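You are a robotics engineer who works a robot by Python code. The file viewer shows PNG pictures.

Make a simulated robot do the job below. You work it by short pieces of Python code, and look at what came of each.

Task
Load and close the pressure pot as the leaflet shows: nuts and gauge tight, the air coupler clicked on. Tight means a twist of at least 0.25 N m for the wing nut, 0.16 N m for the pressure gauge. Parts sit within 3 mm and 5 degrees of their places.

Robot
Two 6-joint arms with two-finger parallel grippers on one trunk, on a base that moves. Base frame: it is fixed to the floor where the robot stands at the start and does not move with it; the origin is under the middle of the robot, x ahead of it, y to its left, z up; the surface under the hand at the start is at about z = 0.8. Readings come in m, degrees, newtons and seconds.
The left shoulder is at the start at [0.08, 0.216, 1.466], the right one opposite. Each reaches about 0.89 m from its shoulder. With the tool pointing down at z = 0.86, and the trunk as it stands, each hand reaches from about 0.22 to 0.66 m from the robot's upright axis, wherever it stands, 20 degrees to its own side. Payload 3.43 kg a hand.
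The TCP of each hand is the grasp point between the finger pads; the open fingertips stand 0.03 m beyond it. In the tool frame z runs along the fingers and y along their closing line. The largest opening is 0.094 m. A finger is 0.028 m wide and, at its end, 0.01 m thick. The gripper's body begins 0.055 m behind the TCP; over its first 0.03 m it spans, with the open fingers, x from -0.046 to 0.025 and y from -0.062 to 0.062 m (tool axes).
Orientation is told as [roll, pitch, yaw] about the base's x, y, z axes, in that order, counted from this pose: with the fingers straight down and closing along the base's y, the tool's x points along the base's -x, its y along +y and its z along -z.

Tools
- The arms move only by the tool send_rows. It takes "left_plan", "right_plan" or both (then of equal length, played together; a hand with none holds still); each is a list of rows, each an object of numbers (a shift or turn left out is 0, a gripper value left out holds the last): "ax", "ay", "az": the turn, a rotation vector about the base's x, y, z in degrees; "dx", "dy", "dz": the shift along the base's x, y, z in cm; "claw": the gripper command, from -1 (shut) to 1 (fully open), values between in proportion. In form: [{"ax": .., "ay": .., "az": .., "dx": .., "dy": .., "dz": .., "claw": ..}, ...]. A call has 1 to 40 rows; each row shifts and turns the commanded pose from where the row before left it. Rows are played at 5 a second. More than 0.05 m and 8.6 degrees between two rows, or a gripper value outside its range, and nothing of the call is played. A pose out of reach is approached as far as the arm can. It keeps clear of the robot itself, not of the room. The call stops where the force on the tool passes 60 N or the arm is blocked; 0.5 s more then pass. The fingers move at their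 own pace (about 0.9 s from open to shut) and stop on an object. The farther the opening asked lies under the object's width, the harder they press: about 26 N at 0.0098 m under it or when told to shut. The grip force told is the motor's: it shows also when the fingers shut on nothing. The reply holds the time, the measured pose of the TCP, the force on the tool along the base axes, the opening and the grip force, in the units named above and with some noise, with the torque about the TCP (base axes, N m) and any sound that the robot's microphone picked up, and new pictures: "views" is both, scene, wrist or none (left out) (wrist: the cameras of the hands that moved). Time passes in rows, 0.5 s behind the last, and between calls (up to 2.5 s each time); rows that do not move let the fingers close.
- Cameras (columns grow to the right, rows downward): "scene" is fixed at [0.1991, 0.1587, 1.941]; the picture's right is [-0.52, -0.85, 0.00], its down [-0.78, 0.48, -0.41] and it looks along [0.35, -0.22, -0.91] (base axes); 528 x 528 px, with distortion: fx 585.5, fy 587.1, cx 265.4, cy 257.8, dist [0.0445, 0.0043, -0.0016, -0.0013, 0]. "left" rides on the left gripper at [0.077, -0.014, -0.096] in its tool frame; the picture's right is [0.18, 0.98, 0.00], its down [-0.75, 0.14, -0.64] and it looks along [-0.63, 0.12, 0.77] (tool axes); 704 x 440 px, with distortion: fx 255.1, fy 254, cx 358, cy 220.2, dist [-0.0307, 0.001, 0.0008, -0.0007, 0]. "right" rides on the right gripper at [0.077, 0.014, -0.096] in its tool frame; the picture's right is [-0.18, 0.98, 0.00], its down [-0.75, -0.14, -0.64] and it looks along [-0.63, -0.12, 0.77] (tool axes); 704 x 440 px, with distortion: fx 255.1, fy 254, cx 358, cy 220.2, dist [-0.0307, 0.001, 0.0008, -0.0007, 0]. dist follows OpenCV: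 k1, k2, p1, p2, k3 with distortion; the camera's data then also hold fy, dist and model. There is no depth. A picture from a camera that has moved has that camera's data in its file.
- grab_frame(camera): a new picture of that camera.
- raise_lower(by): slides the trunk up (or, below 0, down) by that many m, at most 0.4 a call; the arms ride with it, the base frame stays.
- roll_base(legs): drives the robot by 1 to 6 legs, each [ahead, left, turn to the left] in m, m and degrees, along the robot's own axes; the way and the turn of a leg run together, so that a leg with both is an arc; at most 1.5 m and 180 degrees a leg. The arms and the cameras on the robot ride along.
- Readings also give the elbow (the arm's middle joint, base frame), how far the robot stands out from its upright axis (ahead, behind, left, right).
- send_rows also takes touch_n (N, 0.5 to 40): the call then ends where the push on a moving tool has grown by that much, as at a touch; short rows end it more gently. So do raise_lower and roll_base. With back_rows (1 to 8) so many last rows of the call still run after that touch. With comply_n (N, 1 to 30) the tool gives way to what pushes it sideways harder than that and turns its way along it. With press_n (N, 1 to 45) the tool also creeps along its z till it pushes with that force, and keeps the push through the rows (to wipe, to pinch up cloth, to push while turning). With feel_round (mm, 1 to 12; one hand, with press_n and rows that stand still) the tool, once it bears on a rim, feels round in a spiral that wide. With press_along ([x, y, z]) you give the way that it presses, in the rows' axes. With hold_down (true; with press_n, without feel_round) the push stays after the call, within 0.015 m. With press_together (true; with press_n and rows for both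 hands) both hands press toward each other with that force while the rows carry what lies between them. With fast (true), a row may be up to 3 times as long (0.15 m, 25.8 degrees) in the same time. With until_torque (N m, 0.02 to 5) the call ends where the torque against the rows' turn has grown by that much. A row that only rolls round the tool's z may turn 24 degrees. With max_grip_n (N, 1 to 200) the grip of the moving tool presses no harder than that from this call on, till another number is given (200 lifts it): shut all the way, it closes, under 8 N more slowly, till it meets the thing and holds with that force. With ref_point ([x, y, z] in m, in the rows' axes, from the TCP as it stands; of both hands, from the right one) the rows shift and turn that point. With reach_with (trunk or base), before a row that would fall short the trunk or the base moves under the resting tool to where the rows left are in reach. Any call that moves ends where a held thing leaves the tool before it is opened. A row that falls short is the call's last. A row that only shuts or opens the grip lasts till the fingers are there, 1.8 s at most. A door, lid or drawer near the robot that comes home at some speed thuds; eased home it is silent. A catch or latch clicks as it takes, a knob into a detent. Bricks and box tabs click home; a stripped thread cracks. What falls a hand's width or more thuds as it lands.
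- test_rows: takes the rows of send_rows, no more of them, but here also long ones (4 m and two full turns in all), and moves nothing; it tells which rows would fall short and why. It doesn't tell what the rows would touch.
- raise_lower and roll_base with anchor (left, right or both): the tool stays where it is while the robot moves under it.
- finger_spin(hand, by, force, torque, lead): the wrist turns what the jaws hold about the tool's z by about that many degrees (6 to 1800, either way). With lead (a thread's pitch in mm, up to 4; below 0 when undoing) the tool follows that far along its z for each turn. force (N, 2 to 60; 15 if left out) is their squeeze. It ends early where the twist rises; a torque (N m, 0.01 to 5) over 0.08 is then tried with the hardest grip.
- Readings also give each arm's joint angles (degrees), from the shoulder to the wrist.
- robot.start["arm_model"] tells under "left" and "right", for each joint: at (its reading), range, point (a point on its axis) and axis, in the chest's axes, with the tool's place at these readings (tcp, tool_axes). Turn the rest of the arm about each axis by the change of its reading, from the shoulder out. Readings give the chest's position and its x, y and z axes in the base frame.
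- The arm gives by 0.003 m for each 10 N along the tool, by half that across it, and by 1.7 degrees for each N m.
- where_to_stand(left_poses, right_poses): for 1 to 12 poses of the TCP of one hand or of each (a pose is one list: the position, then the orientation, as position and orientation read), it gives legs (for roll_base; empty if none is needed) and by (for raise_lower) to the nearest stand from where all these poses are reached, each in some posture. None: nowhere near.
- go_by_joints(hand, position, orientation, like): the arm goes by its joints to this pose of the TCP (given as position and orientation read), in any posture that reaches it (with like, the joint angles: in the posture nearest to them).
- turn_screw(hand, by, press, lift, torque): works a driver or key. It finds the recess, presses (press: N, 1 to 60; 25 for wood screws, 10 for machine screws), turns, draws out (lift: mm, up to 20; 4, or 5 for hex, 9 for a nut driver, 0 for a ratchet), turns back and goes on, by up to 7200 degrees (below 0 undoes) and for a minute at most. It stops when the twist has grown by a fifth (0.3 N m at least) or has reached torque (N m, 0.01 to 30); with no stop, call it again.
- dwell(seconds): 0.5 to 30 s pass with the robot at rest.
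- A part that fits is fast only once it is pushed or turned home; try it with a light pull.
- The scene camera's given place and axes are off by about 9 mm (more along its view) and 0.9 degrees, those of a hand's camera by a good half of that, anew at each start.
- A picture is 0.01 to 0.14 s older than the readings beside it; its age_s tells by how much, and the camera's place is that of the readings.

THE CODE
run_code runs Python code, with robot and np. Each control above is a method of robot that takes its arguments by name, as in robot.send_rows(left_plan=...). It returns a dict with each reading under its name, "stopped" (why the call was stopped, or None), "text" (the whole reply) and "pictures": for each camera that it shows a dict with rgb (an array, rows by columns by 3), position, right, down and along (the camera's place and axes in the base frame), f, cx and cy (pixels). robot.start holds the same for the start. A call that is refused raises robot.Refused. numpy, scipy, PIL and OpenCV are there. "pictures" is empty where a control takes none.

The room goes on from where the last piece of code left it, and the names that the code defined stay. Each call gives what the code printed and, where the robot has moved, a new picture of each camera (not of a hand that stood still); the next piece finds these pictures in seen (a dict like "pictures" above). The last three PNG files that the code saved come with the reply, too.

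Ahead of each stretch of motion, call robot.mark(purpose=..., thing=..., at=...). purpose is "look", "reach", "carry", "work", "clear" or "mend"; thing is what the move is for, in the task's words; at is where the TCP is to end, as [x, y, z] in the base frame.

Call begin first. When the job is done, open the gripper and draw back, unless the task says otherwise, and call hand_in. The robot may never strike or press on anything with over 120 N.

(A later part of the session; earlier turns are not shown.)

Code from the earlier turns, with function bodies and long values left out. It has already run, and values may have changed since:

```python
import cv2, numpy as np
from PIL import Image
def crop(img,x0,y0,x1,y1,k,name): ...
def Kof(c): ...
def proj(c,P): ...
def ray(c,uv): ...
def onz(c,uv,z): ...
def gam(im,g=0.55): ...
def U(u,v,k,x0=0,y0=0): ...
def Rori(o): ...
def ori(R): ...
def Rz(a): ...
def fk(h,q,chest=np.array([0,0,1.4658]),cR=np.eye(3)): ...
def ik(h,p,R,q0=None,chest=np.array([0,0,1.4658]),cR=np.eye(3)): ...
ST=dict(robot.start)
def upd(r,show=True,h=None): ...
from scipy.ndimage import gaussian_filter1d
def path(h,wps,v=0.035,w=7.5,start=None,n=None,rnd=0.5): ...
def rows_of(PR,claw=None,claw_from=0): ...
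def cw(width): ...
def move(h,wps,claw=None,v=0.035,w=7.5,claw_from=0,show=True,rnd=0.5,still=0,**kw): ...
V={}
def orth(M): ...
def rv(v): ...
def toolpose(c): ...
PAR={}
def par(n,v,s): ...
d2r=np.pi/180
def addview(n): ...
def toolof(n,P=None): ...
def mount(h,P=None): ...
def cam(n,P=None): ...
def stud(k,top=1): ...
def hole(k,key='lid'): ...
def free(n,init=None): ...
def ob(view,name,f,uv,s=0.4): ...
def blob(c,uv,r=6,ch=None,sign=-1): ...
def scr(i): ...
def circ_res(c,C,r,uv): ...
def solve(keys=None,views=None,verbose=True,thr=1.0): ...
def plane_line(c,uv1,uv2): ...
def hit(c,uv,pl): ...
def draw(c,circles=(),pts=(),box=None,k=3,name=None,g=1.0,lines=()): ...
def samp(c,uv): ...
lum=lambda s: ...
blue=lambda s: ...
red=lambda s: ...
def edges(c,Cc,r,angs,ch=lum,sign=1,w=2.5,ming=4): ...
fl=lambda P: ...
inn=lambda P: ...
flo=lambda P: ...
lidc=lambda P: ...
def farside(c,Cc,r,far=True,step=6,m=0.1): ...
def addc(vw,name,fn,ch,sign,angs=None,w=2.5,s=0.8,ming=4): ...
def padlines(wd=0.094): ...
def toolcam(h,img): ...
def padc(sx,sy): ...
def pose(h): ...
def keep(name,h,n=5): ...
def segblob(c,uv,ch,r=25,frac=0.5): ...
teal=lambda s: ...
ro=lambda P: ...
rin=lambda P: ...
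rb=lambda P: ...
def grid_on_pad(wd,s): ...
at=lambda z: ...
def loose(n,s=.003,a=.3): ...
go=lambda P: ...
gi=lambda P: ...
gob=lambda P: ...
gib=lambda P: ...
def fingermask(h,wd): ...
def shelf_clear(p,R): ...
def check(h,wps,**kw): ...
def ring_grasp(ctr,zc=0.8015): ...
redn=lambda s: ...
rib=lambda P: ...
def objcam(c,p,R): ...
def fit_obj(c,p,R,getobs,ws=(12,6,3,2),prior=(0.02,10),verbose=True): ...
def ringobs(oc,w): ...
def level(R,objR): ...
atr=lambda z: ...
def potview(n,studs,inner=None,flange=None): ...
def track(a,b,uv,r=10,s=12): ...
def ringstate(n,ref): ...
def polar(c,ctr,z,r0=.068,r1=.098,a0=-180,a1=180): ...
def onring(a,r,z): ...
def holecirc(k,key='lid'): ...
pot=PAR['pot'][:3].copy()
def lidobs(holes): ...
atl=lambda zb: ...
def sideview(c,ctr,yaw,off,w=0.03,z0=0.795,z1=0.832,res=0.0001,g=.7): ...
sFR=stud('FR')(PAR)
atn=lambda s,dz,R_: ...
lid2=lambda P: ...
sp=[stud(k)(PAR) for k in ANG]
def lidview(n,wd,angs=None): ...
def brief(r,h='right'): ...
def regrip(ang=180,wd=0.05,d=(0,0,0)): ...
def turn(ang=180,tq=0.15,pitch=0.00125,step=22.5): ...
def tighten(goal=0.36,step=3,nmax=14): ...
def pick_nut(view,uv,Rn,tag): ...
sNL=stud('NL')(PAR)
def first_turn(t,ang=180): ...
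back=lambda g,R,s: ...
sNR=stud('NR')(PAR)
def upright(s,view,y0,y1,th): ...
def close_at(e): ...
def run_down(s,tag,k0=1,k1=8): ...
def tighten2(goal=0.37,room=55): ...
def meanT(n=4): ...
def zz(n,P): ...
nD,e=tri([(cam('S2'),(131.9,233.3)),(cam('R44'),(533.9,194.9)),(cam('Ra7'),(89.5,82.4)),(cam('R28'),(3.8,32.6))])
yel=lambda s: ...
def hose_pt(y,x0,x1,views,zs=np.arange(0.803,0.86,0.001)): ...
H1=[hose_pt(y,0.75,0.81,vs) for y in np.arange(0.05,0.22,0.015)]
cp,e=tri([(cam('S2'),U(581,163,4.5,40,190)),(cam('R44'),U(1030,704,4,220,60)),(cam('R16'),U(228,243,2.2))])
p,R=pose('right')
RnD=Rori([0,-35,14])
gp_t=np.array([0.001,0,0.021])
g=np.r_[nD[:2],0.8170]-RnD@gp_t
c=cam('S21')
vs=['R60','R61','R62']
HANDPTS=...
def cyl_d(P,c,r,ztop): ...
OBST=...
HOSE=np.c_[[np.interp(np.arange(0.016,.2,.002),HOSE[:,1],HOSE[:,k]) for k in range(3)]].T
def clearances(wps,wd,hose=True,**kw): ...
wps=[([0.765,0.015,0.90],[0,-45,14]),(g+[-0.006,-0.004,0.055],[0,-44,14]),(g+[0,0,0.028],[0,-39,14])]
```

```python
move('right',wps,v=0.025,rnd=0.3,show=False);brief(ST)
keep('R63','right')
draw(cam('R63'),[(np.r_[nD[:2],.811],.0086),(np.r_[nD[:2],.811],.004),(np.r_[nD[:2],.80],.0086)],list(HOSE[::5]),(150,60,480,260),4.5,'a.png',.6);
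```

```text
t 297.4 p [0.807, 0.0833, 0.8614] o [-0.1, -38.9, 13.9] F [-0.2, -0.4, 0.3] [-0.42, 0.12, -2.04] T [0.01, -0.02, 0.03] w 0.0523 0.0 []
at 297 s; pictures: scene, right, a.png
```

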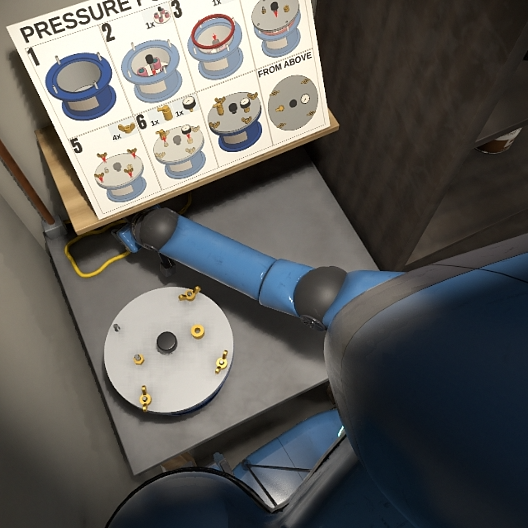

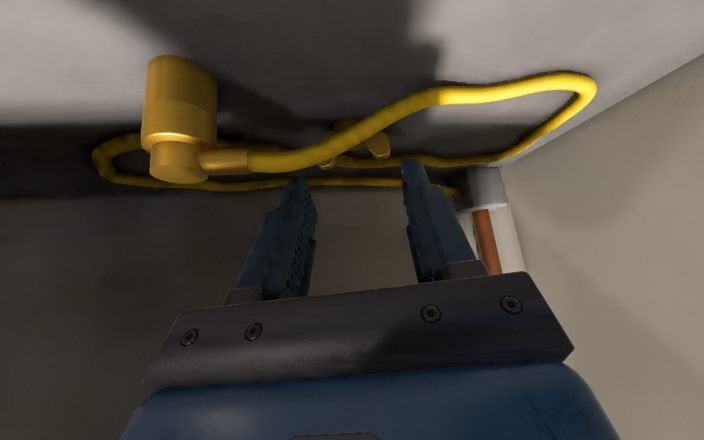

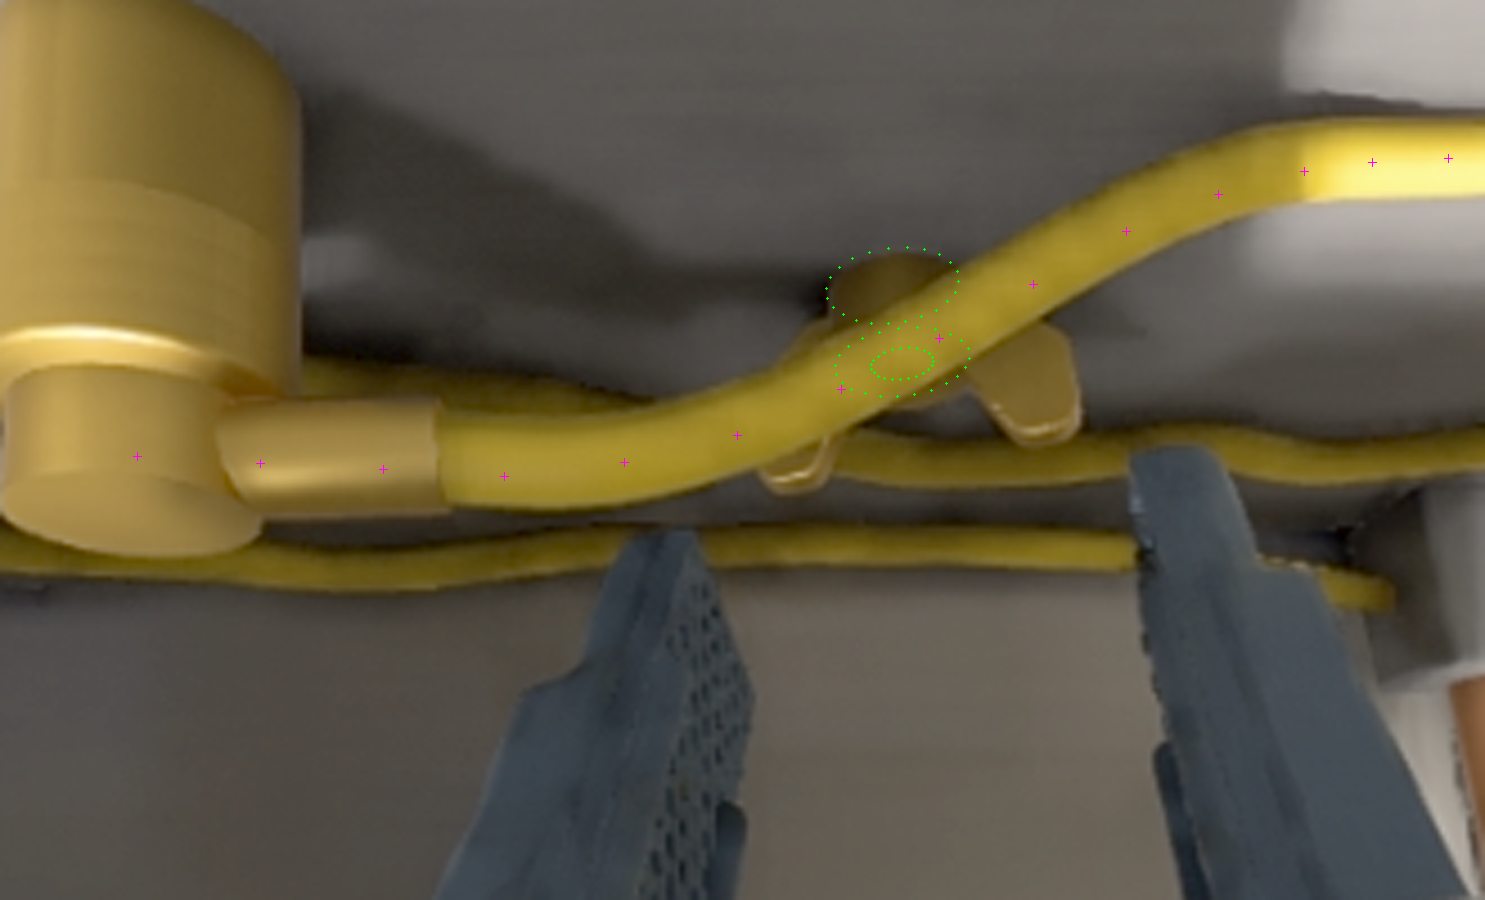

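```python
w=onz(cam('R63'),[U(792,486,4.5,150,60),U(1046,436,4.5,150,60)],0.823); print(np.degrees(np.arctan2(*(w[1]-w[0])[[1,0]])),w.mean(0),np.linalg.norm(w[0]-w[1]))
rows=rows_of(path('right',[(g+[0,0,0.0005],RnD)],start=toolof('R63'),n=4))
brief(upd(robot.send_rows(right_plan=rows,touch_n=4),False)); keep('R64','right'); print(toolof('R64')[0]-g)
draw(cam('R64'),[(np.r_[nD[:2],.811],.0086),(np.r_[nD[:2],.811],.004),(np.r_[nD[:2],.80],.0086)],[],(100,90,450,300),4.4,'a.png',.6);
```

```text
107.47060873669218 [0.8215 0.0875 0.823 ] 0.03358096690918041
t 298.8 p [0.8079, 0.0851, 0.8366] o [0.0, -35.3, 13.8] F [-0.2, 0.3, -0.7]  T [0.03, 0.01, -0.03] w 0.0523 0.0 []
[0.0003 0.0013 0.0017]
at 299 s; pictures: scene, right, a.png
```

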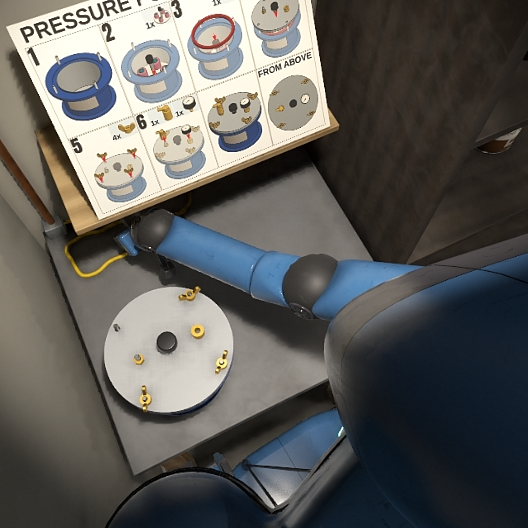

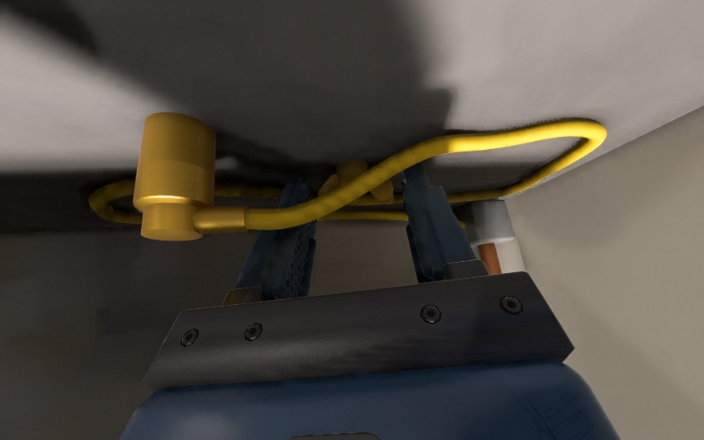

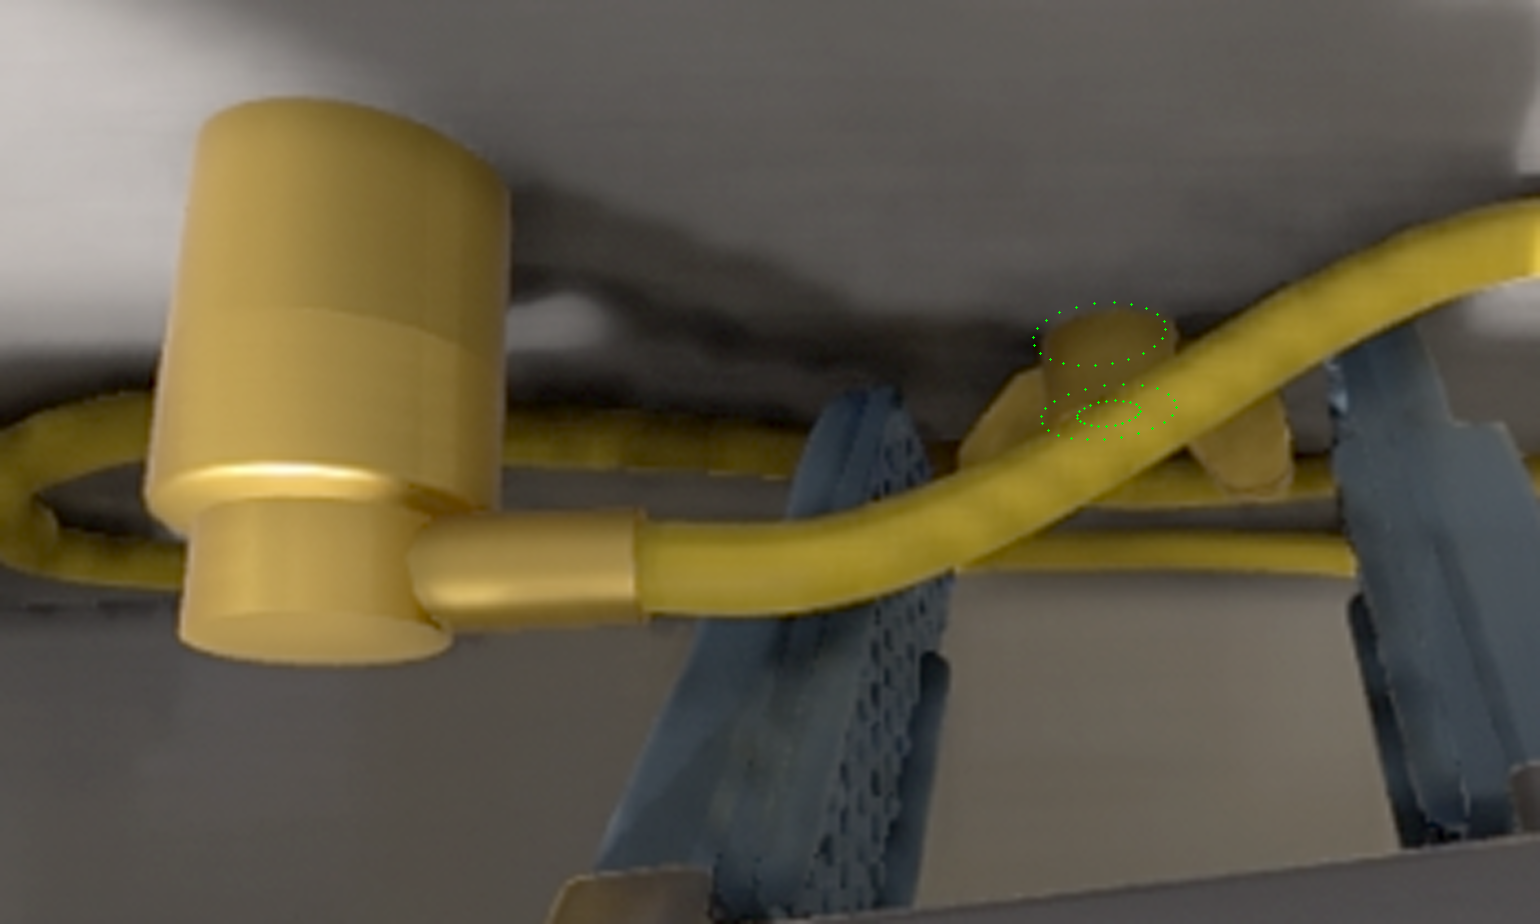

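```python
close_at(np.array([0.0015,0.0001,0])); keep('R65','right'); Rg=toolof('R65')[1]
sFL=stud('FL')(PAR); p,R=pose('right'); Rs_=Rz(65-14)@Rg
nut_t=Rg.T@(np.r_[nD[:2],0.801]-toolof('R65')[0]); nut_t[1]=0; print(nut_t)
wps=[(p+[0,0,0.028],[0,-39,14]),(p+[-0.008,-0.004,0.056],[0,-44,14]),([0.76,0.035,0.915],[0,-45,16]),([0.69,0.04,1.0],[0,-42,28]),(atn(sFL,0.028,Rs_)+[0.012,-0.025,0],Rs_),(atn(sFL,0.011,Rs_),Rs_)]
clearances(wps,.041,v=0.028,rnd=0.35)
```

```text
t 300.1 p [0.8085, 0.0856, 0.8354] o [0.0, -35.2, 13.8] F [-0.2, -0.6, -0.8]  T [0.02, 0.03, -0.04] w 0.0409 25.7 []
[0.0119 0.     0.0332]
{'lid': 0.0308, 'FR': 0.0247, 'FL': 0.0078, 'coupler': 0.0195, 'hose': 0.0062, 'table': 0.0026}
shelf clearance 0.0185 | every row is in reach
at 300 s; pictures: scene, right
```

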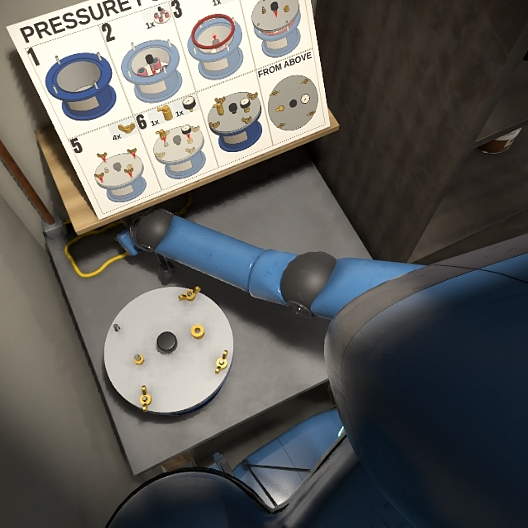

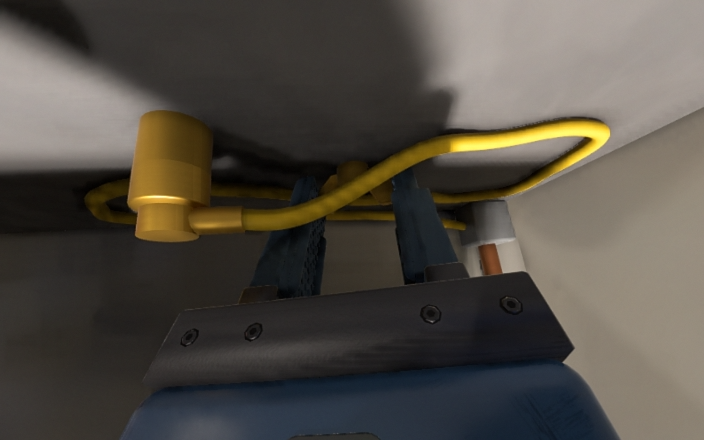

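```python
robot.mark(purpose='carry',thing='wing nut',at=atn(sFL,-0.013,Rs_).tolist())
move('right',wps,v=0.024,rnd=0.35,show=False);brief(ST)
keep('R66','right'); loose('R66',.002,.2); fingermask('right',.041)
p,R=toolof('R66'); bot=p+R@nut_t; print(bot-sFL)
draw(cam('R66'),[(bot+[0,0,.011],.004),(bot,.0086)]+[(s,.003) for s in sp],[],(295,110,420,240),8,'b.png',.7);
draw(cam('R66'),[lid2(PAR)]+[(s,.003) for s in sp],[],(0,0,704,300),2.2,'a.png',.7);
```

```text
t 304.3 p [0.5898, 0.1885, 0.9999] o [0.0, -34.9, 65.1] F [-0.6, -0.7, 0.6] [-0.42, 0.12, -2.04] T [-0.05, 0.02, -0.03] w 0.0409 25.7 []
[ 0.0001 -0.0021  0.012 ]
at 304 s; pictures: scene, right, b.png, a.png
```

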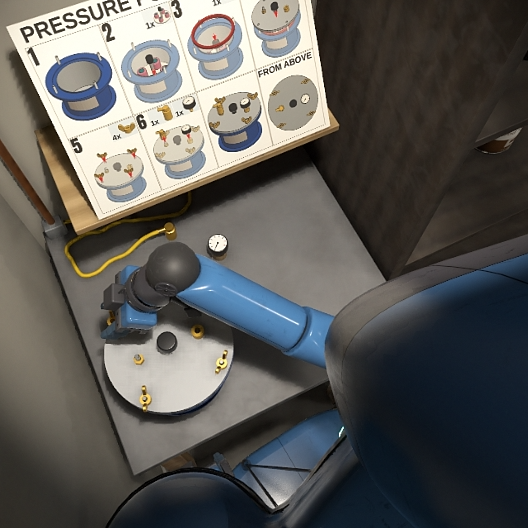

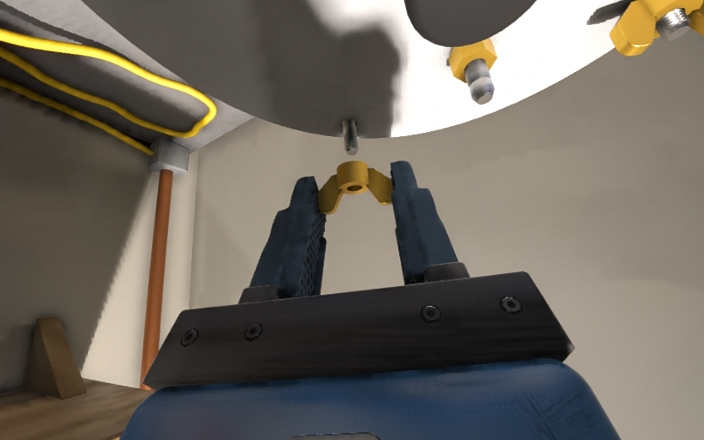

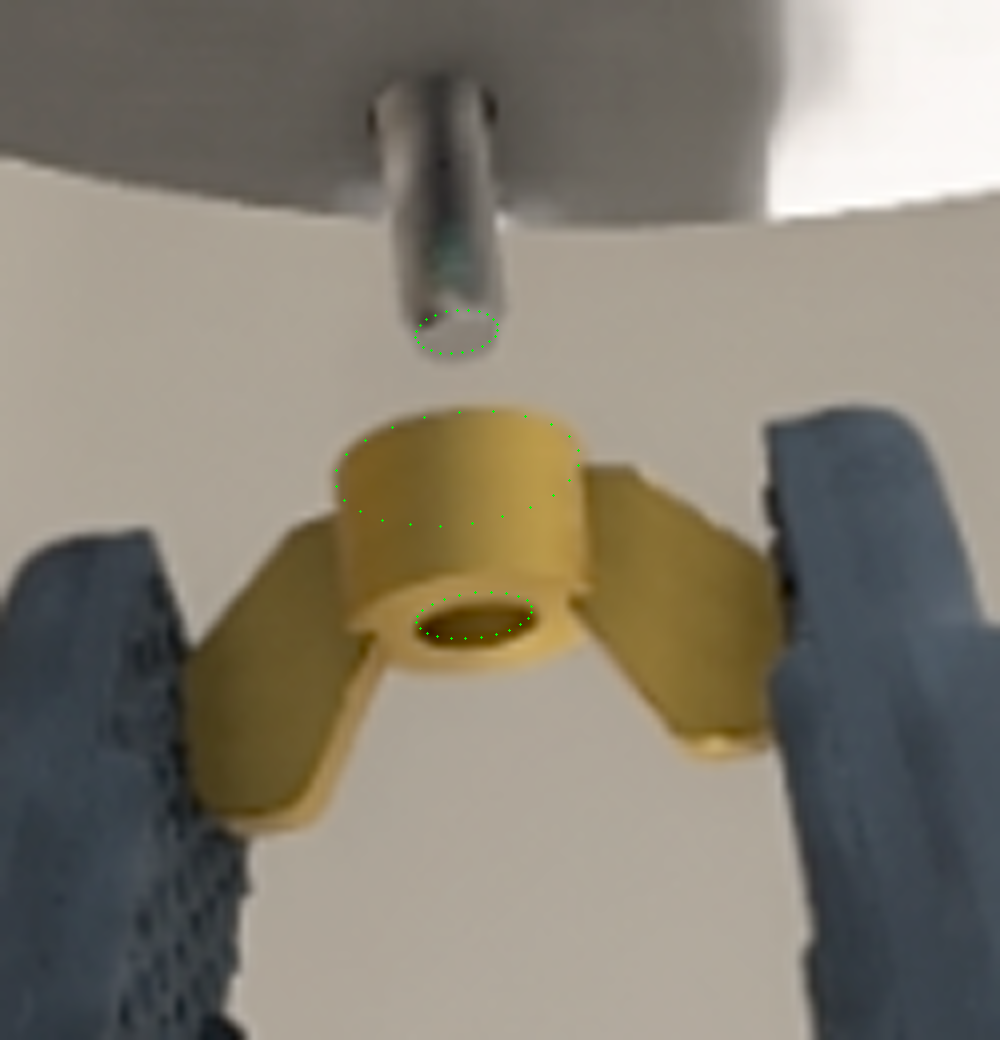

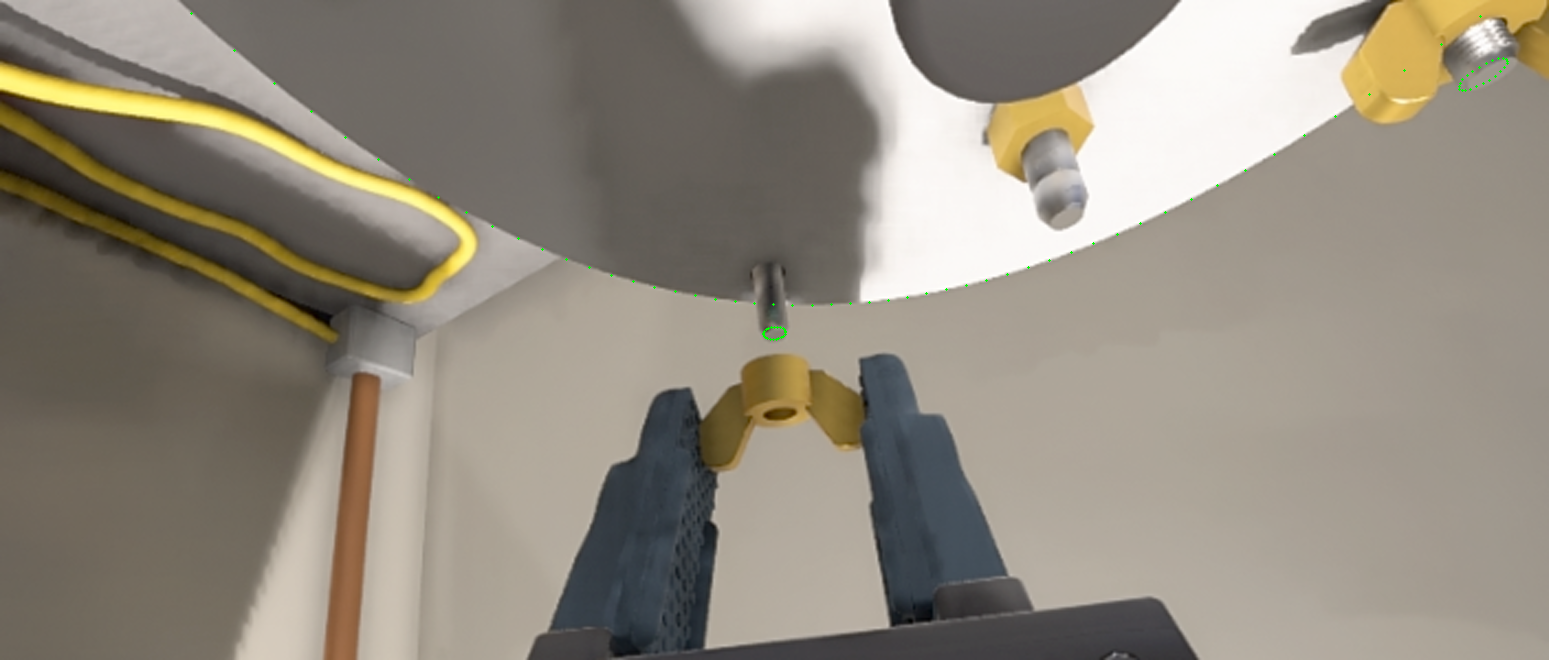

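```python
ob('R66','studFL',stud('FL'),U(458,337,8,295,110),0.25); ob('R66','studNL',stud('NL'),U(1483,73,2.2),0.6)
addc('R66','lid',lid2,lum,-1,np.r_[-20:25:3,52:110:3],ming=8); print(solve(['v_R66'],['R66']),PAR['v_R66'])
keep('S23','scene',14)
p,R=toolof('R66'); c=cam('R66'); d=ray(c,U(476,625,8,295,110))[0]; t0=(p+R@nut_t+[0,0,.011]-c['position'])@d
wv=R[:,1]; ims=[]
for dt in (0,0.0015,0.003,0.0045):
    top=c['position']+d*(t0+dt)
    ims.append(draw(cam('S23'),[(top,.0086)],[top,top+wv*.0168+[0,0,.012],top-wv*.0168+[0,0,.012]],(98,308,126,338),13,None,.7)); print(dt,top-[0,0,.011]-sFL)
Image.fromarray(np.hstack(ims)).save('a.png')
```

```text
cost 3.0008370473132597 29
{'v_R66': array([0.0003, 0.0003, 0.0002, 0.0026, 0.0023, 0.0031])} [ 0.0001 -0.0002 -0.0002  0.0022  0.0017 -0.0013]
0 [ 0.0002 -0.0019  0.0125]
0.0015 [ 0.001  -0.0008  0.0119]
0.003 [0.0017 0.0004 0.0113]
0.0045 [0.0024 0.0016 0.0107]
at 304 s; pictures: a.png
```

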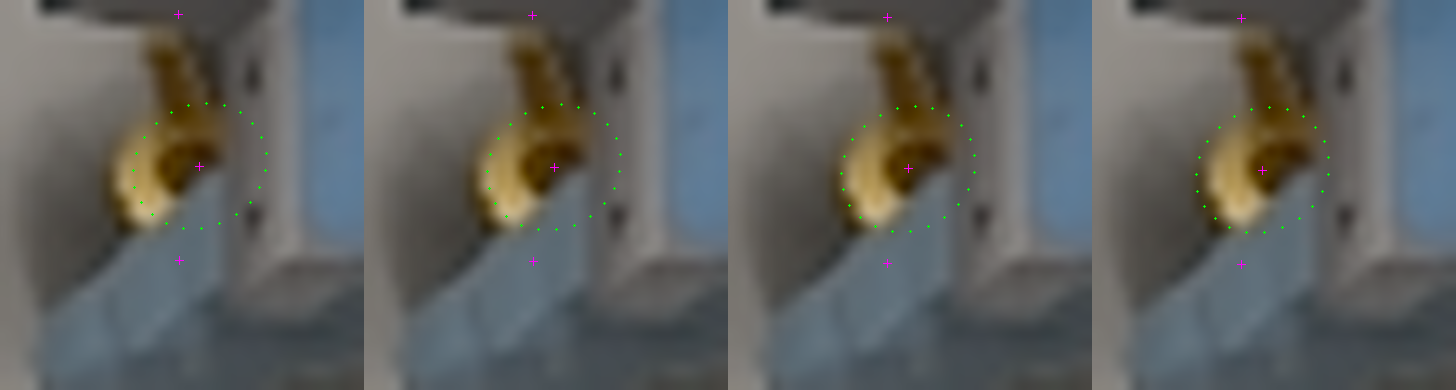

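```python
top=c['position']+d*(t0+0.002); nut_t=R.T@(top-[0,0,.011]-p); e=p+R@nut_t-sFL
rows=[{'dx':-e[0]*100,'dy':-e[1]*100,'dz':-0.4},{'dz':-0.4},{'dz':-0.2},{'dz':-0.2},{'dz':-0.2},{'dz':-0.3},{'dz':-0.3},{'dz':-0.3}]+[{'dz':-0.15}]*5
brief(upd(robot.send_rows(right_plan=rows,touch_n=3),False))
p,R=lidview('R67',.041); print('nut - stud',p+R@nut_t-sFL)
draw(cam('R67'),[(s,.003) for s in sp],[],(295,120,420,240),7,'b.png',.7);
```

```text
t 307.0 p [0.5903, 0.1899, 0.9744] o [0.0, -35.1, 65.0] F [0.1, 0.4, 1.1]  T [0.03, -0.05, -0.02] w 0.0409 25.7 ["stopped in row 11 (right hand): the force on the tool changed by as much as was asked; the commanded pose now lies on the row's line, as far along as the tool got"]
nut - stud [ 0.0005  0.0011 -0.0128]
at 307 s; pictures: scene, right, b.png
```

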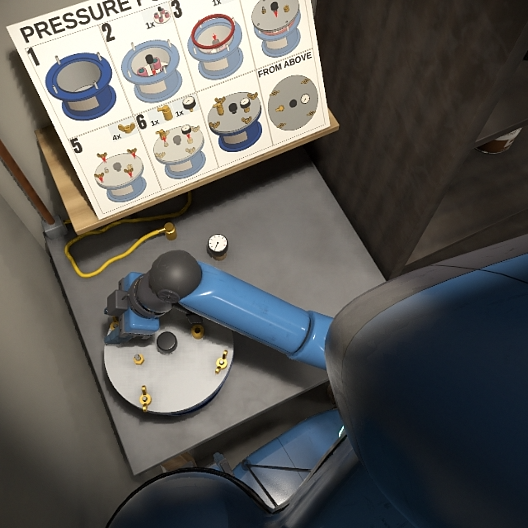

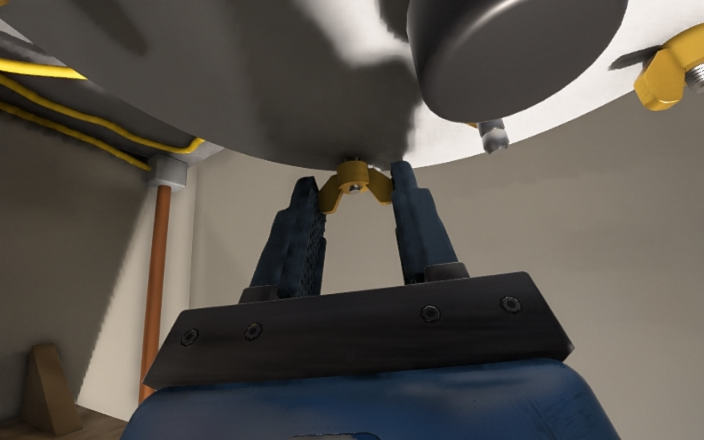

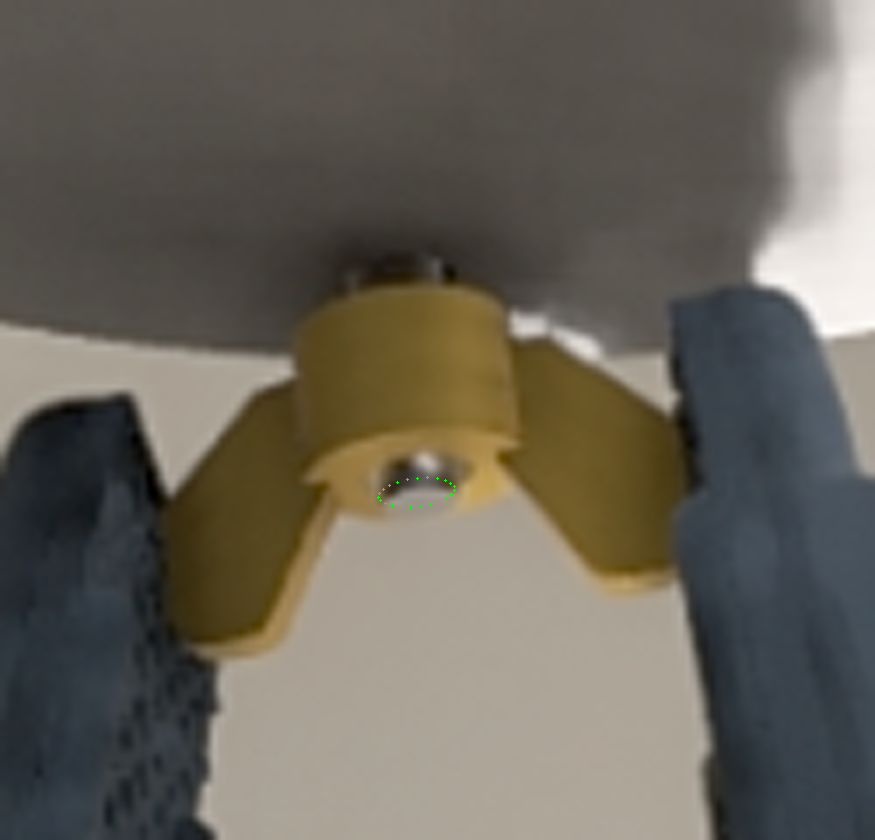

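```python
tg=sFL+[0,0,0.0188]
for yw in (155,-25): 
    P=tg+HANDPTS@Rori([0,0,yw]).T; print(yw,'shelf',(0.691+0.098*P[:,1]-P[:,0]).min(),'wall',(0.269-0.094*(P[:,0]-0.932)-P[:,1]).min())
t=robot.test_rows(right_plan=rows_of(path('right',[(tg,[0,-17,110]),(tg,[0,0,155])]))+[{'az':-22.5}]*8)['text']; print(t); assert 'every' in t
robot.mark(purpose='work',thing='wing nut',at=[sFL[0],sFL[1],0.967])
e,R=upright(sFL,'R67',65,155,35)
crop(gam(V['R67u']['rgb'],.7),280,130,440,260,6,'a.png')
```

```text
155 shelf 0.021707748013023 wall 0.04022035062949508
-25 shelf 0.07232461599520379 wall 0.040185183051716644
every row is in reach
t 310.9 p [0.5936, 0.1994, 0.9724] o [0.2, 0.0, 155.2] F [-0.3, -0.1, -0.7]  T [-0.01, 0.01, 0.0] w 0.0539 0.1 []
tcp - target [-0.0005 -0.0001 -0.0003] [  0.1399   0.1173 155.1861]
at 311 s; pictures: scene, right, a.png
```

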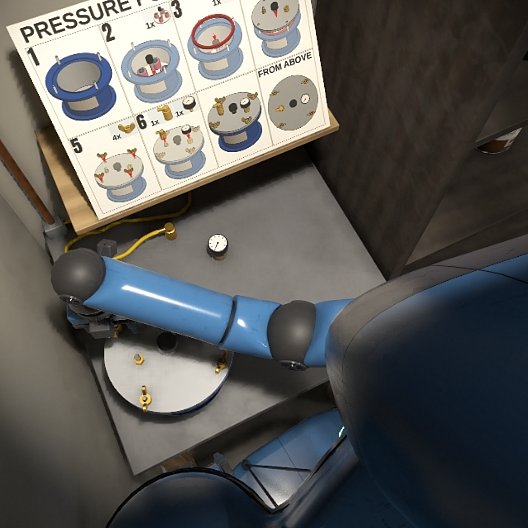

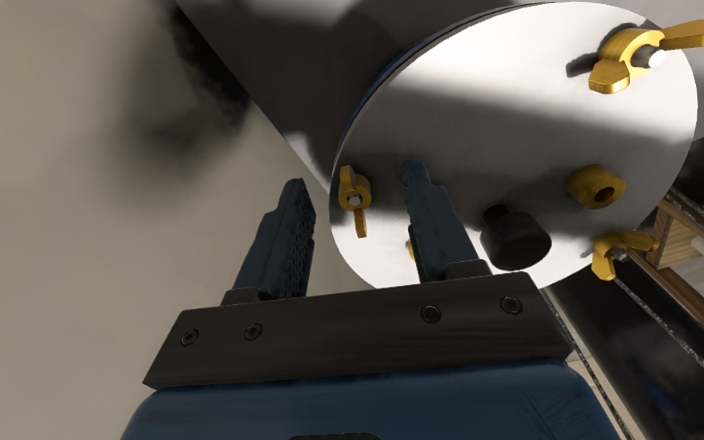

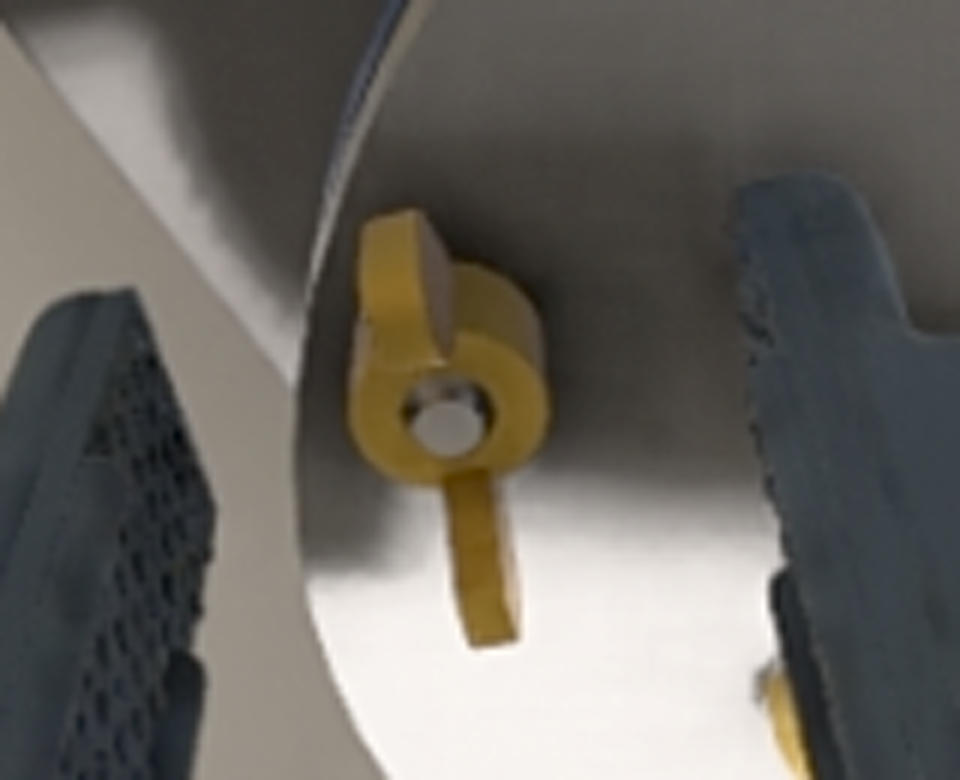

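```python
close_at(e+[0.0002,0.0003,0])
r=turn(tq=0.2,pitch=0.002)
if not r['stopped']: run_down(sFL,'Rd',1,8)
```

```text
t 312.1 p [0.594, 0.2, 0.9736] o [0.2, 0.0, 155.2] F [0.6, -0.3, -0.4]  T [0.03, 0.02, 0.01] w 0.0169 26.1 []
t 314.3 p [0.5942, 0.1987, 0.9706] o [0.1, 0.1, -24.9] F [-3.1, 2.1, 1.6]  T [0.03, 0.0, 0.03] w 0.0169 25.9 []
t 318.1 p [0.5943, 0.1986, 0.9715] o [0.1, -0.1, 154.8] F [-0.2, 0.7, 0.0]  T [-0.02, 0.0, 0.01] w 0.0169 26.2 []
t 320.1 p [0.5934, 0.2002, 0.9714] o [0.0, 0.3, -24.8] F [-2.8, -2.3, -0.9]  T [-0.01, -0.03, 0.03] w 0.0169 26.3 []
t 324.1 p [0.5935, 0.1993, 0.9699] o [0.2, 0.2, 155.4] F [1.5, 2.0, 0.2]  T [0.03, 0.0, 0.0] w 0.0169 26.1 []
t 326.2 p [0.5942, 0.1987, 0.97] o [0.2, 0.2, -25.2] F [-1.2, -0.6, 0.9]  T [0.01, 0.01, 0.04] w 0.0169 26.4 []
t 330.3 p [0.5939, 0.199, 0.9699] o [0.0, 0.0, 154.9] F [0.5, 0.3, 0.2]  T [0.01, 0.02, 0.01] w 0.0169 25.4 []
t 332.3 p [0.5951, 0.1998, 0.969] o [0.2, -0.1, -25.1] F [2.5, 1.1, 0.4]  T [0.02, -0.03, 0.05] w 0.0169 26.1 []
t 336.3 p [0.5948, 0.2002, 0.9685] o [0.3, 0.2, 155.3] F [-1.4, 0.2, 0.6]  T [0.0, 0.0, -0.02] w 0.0169 26.3 []
t 338.4 p [0.5945, 0.199, 0.9688] o [0.2, 0.3, -24.9] F [-0.8, -1.2, 1.0]  T [0.02, -0.01, 0.04] w 0.0169 26.1 []
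t 342.6 p [0.594, 0.1993, 0.9704] o [0.3, 0.3, 155.0] F [-0.2, 0.1, 2.8]  T [-0.03, 0.03, 0.03] w 0.0169 26.1 []
t 344.6 p [0.5948, 0.1996, 0.97] o [0.3, 0.3, -25.0] F [-0.5, -0.1, 2.5]  T [0.03, -0.02, 0.05] w 0.0169 26.0 []
t 348.4 p [0.5932, 0.1993, 0.9675] o [0.3, 0.2, 155.1] F [0.7, 1.5, -0.1]  T [-0.01, 0.02, 0.0] w 0.0169 26.1 []
t 350.5 p [0.5927, 0.1984, 0.9657] o [0.2, 0.2, -25.1] F [-2.4, 1.0, 1.0]  T [0.01, 0.02, 0.01] w 0.0169 25.5 []
t 354.2 p [0.5951, 0.1994, 0.9665] o [0.2, -0.1, 154.8] F [-0.5, 0.3, 0.3]  T [0.0, -0.03, -0.02] w 0.0169 25.7 []
t 356.3 p [0.593, 0.1979, 0.9672] o [0.2, 0.1, -25.0] F [-2.5, 1.9, 1.1]  T [-0.04, -0.01, 0.06] w 0.0169 25.8 []
tcp - stud [-0.0007  0.0006  0.0133]
at 356 s; pictures: scene, right, a.png
```

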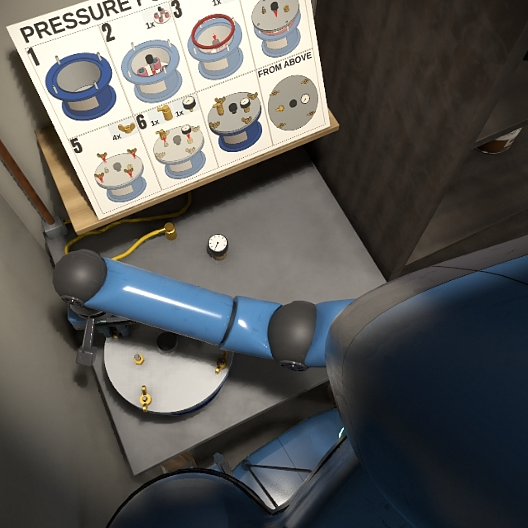

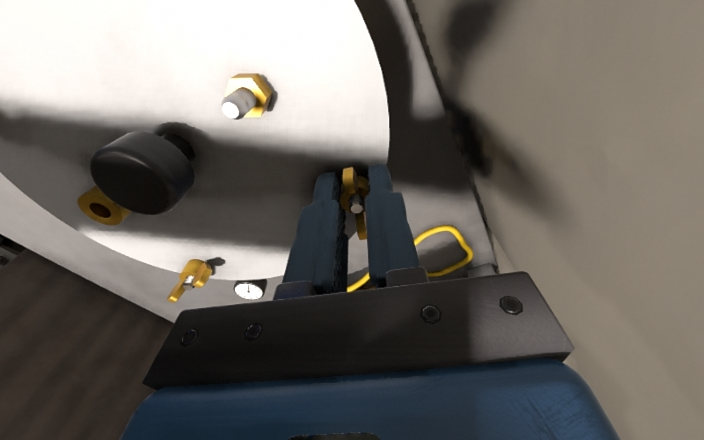

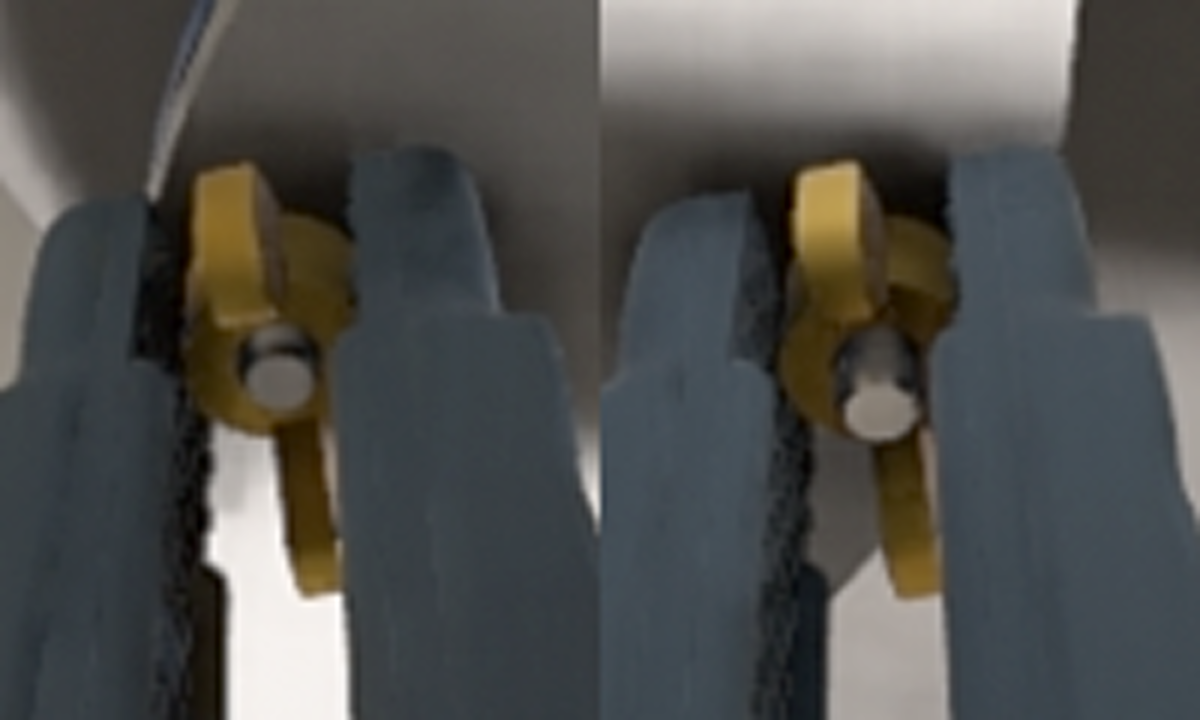

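```python
regrip(ang=163,d=(-0.0002,0.0001,0.0005))
brief(upd(robot.send_rows(right_plan=[{'az':-7}]*4),False))
m=meanT(2)
a=float(np.clip((0.38-m)/0.010,4,16)); brief(upd(robot.send_rows(right_plan=[{'az':-a/2}]*2),False)); meanT(3)
keep('R68','right'); crop(gam(V['R68']['rgb'],.7),300,140,420,260,6,'a.png')
```

```text
t 359.8 p [0.5949, 0.1995, 0.9667] o [0.3, 0.2, 138.0] F [1.5, 0.4, 1.0]  T [0.06, -0.02, -0.03] w 0.0159 25.9 []
t 361.4 p [0.5948, 0.1996, 0.9667] o [0.2, 0.2, 110.6] F [-1.8, -0.6, 0.2]  T [0.04, -0.05, 0.3] w 0.0159 26.1 []
[0.27 0.17] [0.015 0.015 0.22 ]
t 363.2 p [0.5948, 0.1996, 0.9667] o [0.1, 0.3, 95.5] F [-1.1, -1.0, -2.9]  T [0.19, 0.07, 0.75] w 0.0165 25.7 []
[0.62 0.5  0.47] [0.1167 0.0833 0.53  ]
at 365 s; pictures: scene, right, a.png
```

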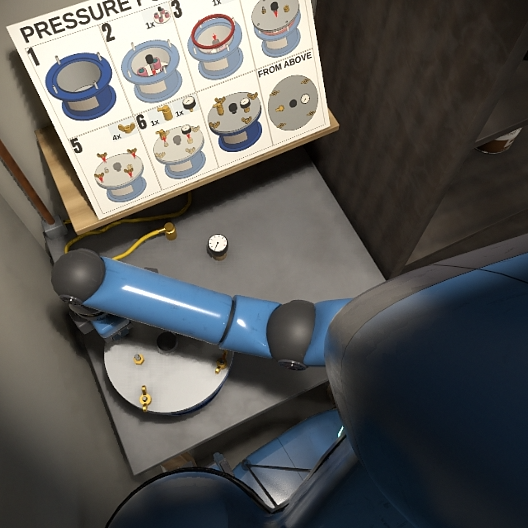

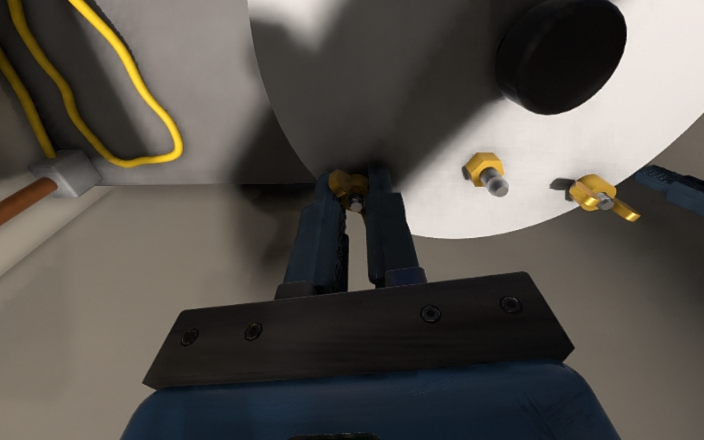

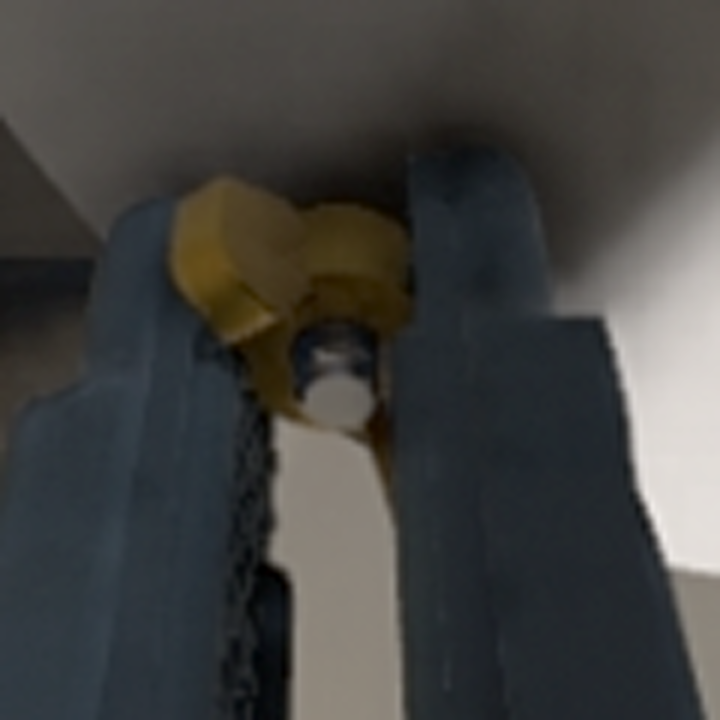

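```python
def wingdir(view,s):
    c=cam(view); best=[]
    for a in np.arange(0,180,1.):
        d=np.array([np.cos(a*d2r),np.sin(a*d2r),0]); P=np.array([np.r_[s[:2],0.9347+z]+sg*r*d for sg in(-1,1) for r in (.013,.015,.017,.019) for z in (.012,.016,.02)])
        v=samp(c,proj(c,P)); best.append(((v[:,0]-v[:,2])/(v[:,0]+20)).mean())
    b=gaussian_filter1d(np.array(best),3,mode='wrap'); return int(b.argmax())
print([(k,wingdir('S22',s)) for k,s in [('FR',sFR),('NL',sNL),('NR',sNR)]], wingdir('S20',sFR), wingdir('S21',sNL))
robot.mark(purpose='clear',thing='wing nut',at=[sFL[0],sFL[1],1.04])
upd(robot.send_rows(right_plan=[{'claw':cw(0.036)}]),False); keep('R69','right')
brief(upd(robot.raise_lower(by=0.072),False))
robot.mark(purpose='reach',thing='wing nut',at=[sNL[0],sNL[1],0.968])
wps=[(sNL+[0.004,0,0.052],[0,0,140]),(sNL+[0,0,0.040],[0,0,140])]
check('right',wps+[(sNL+[0,0,.0145],None)],rnd=0.3)
move('right',wps,rnd=0.3,show=False);brief(ST)
p,R=lidview('R70',.036); print(p-sNL)
draw(cam('R70'),[(s,.003) for s in sp],[],(280,100,440,240),6,'b.png',.7);
```

```text
[('FR', 90), ('NL', 157), ('NR', 128)] 89 157
t 367.4 p [0.5943, 0.1983, 1.039] o [0.2, 0.3, 94.0] F [0.6, -0.4, 0.7]  T [-0.03, 0.0, -0.01] w 0.0364 0.0 []
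shelf clearance 0.0729 | right hand would fall short: row 7, 8 (row 7: the arm would meet the robot's body; short by 0.013 m and 4.0 degrees; no clear posture reaches the last pose from here; it does with the base 0.0 m ahead and 0.1 to the left; it does with the tool turned by [-1.0, 15.0, 0.0] degrees about the base axes; with reach_with the robot looks for a place from which the rows are in reach)
t 369.3 p [0.4763, 0.2101, 1.0092] o [-0.2, 0.0, 134.6] F [-0.4, -0.1, 0.9] [-0.07, -0.04, -1.13] T [0.02, -0.01, 0.03] w 0.0364 0.0 []
[ 0.02   -0.0022  0.0559]
at 369 s; pictures: scene, right, left, b.png
```

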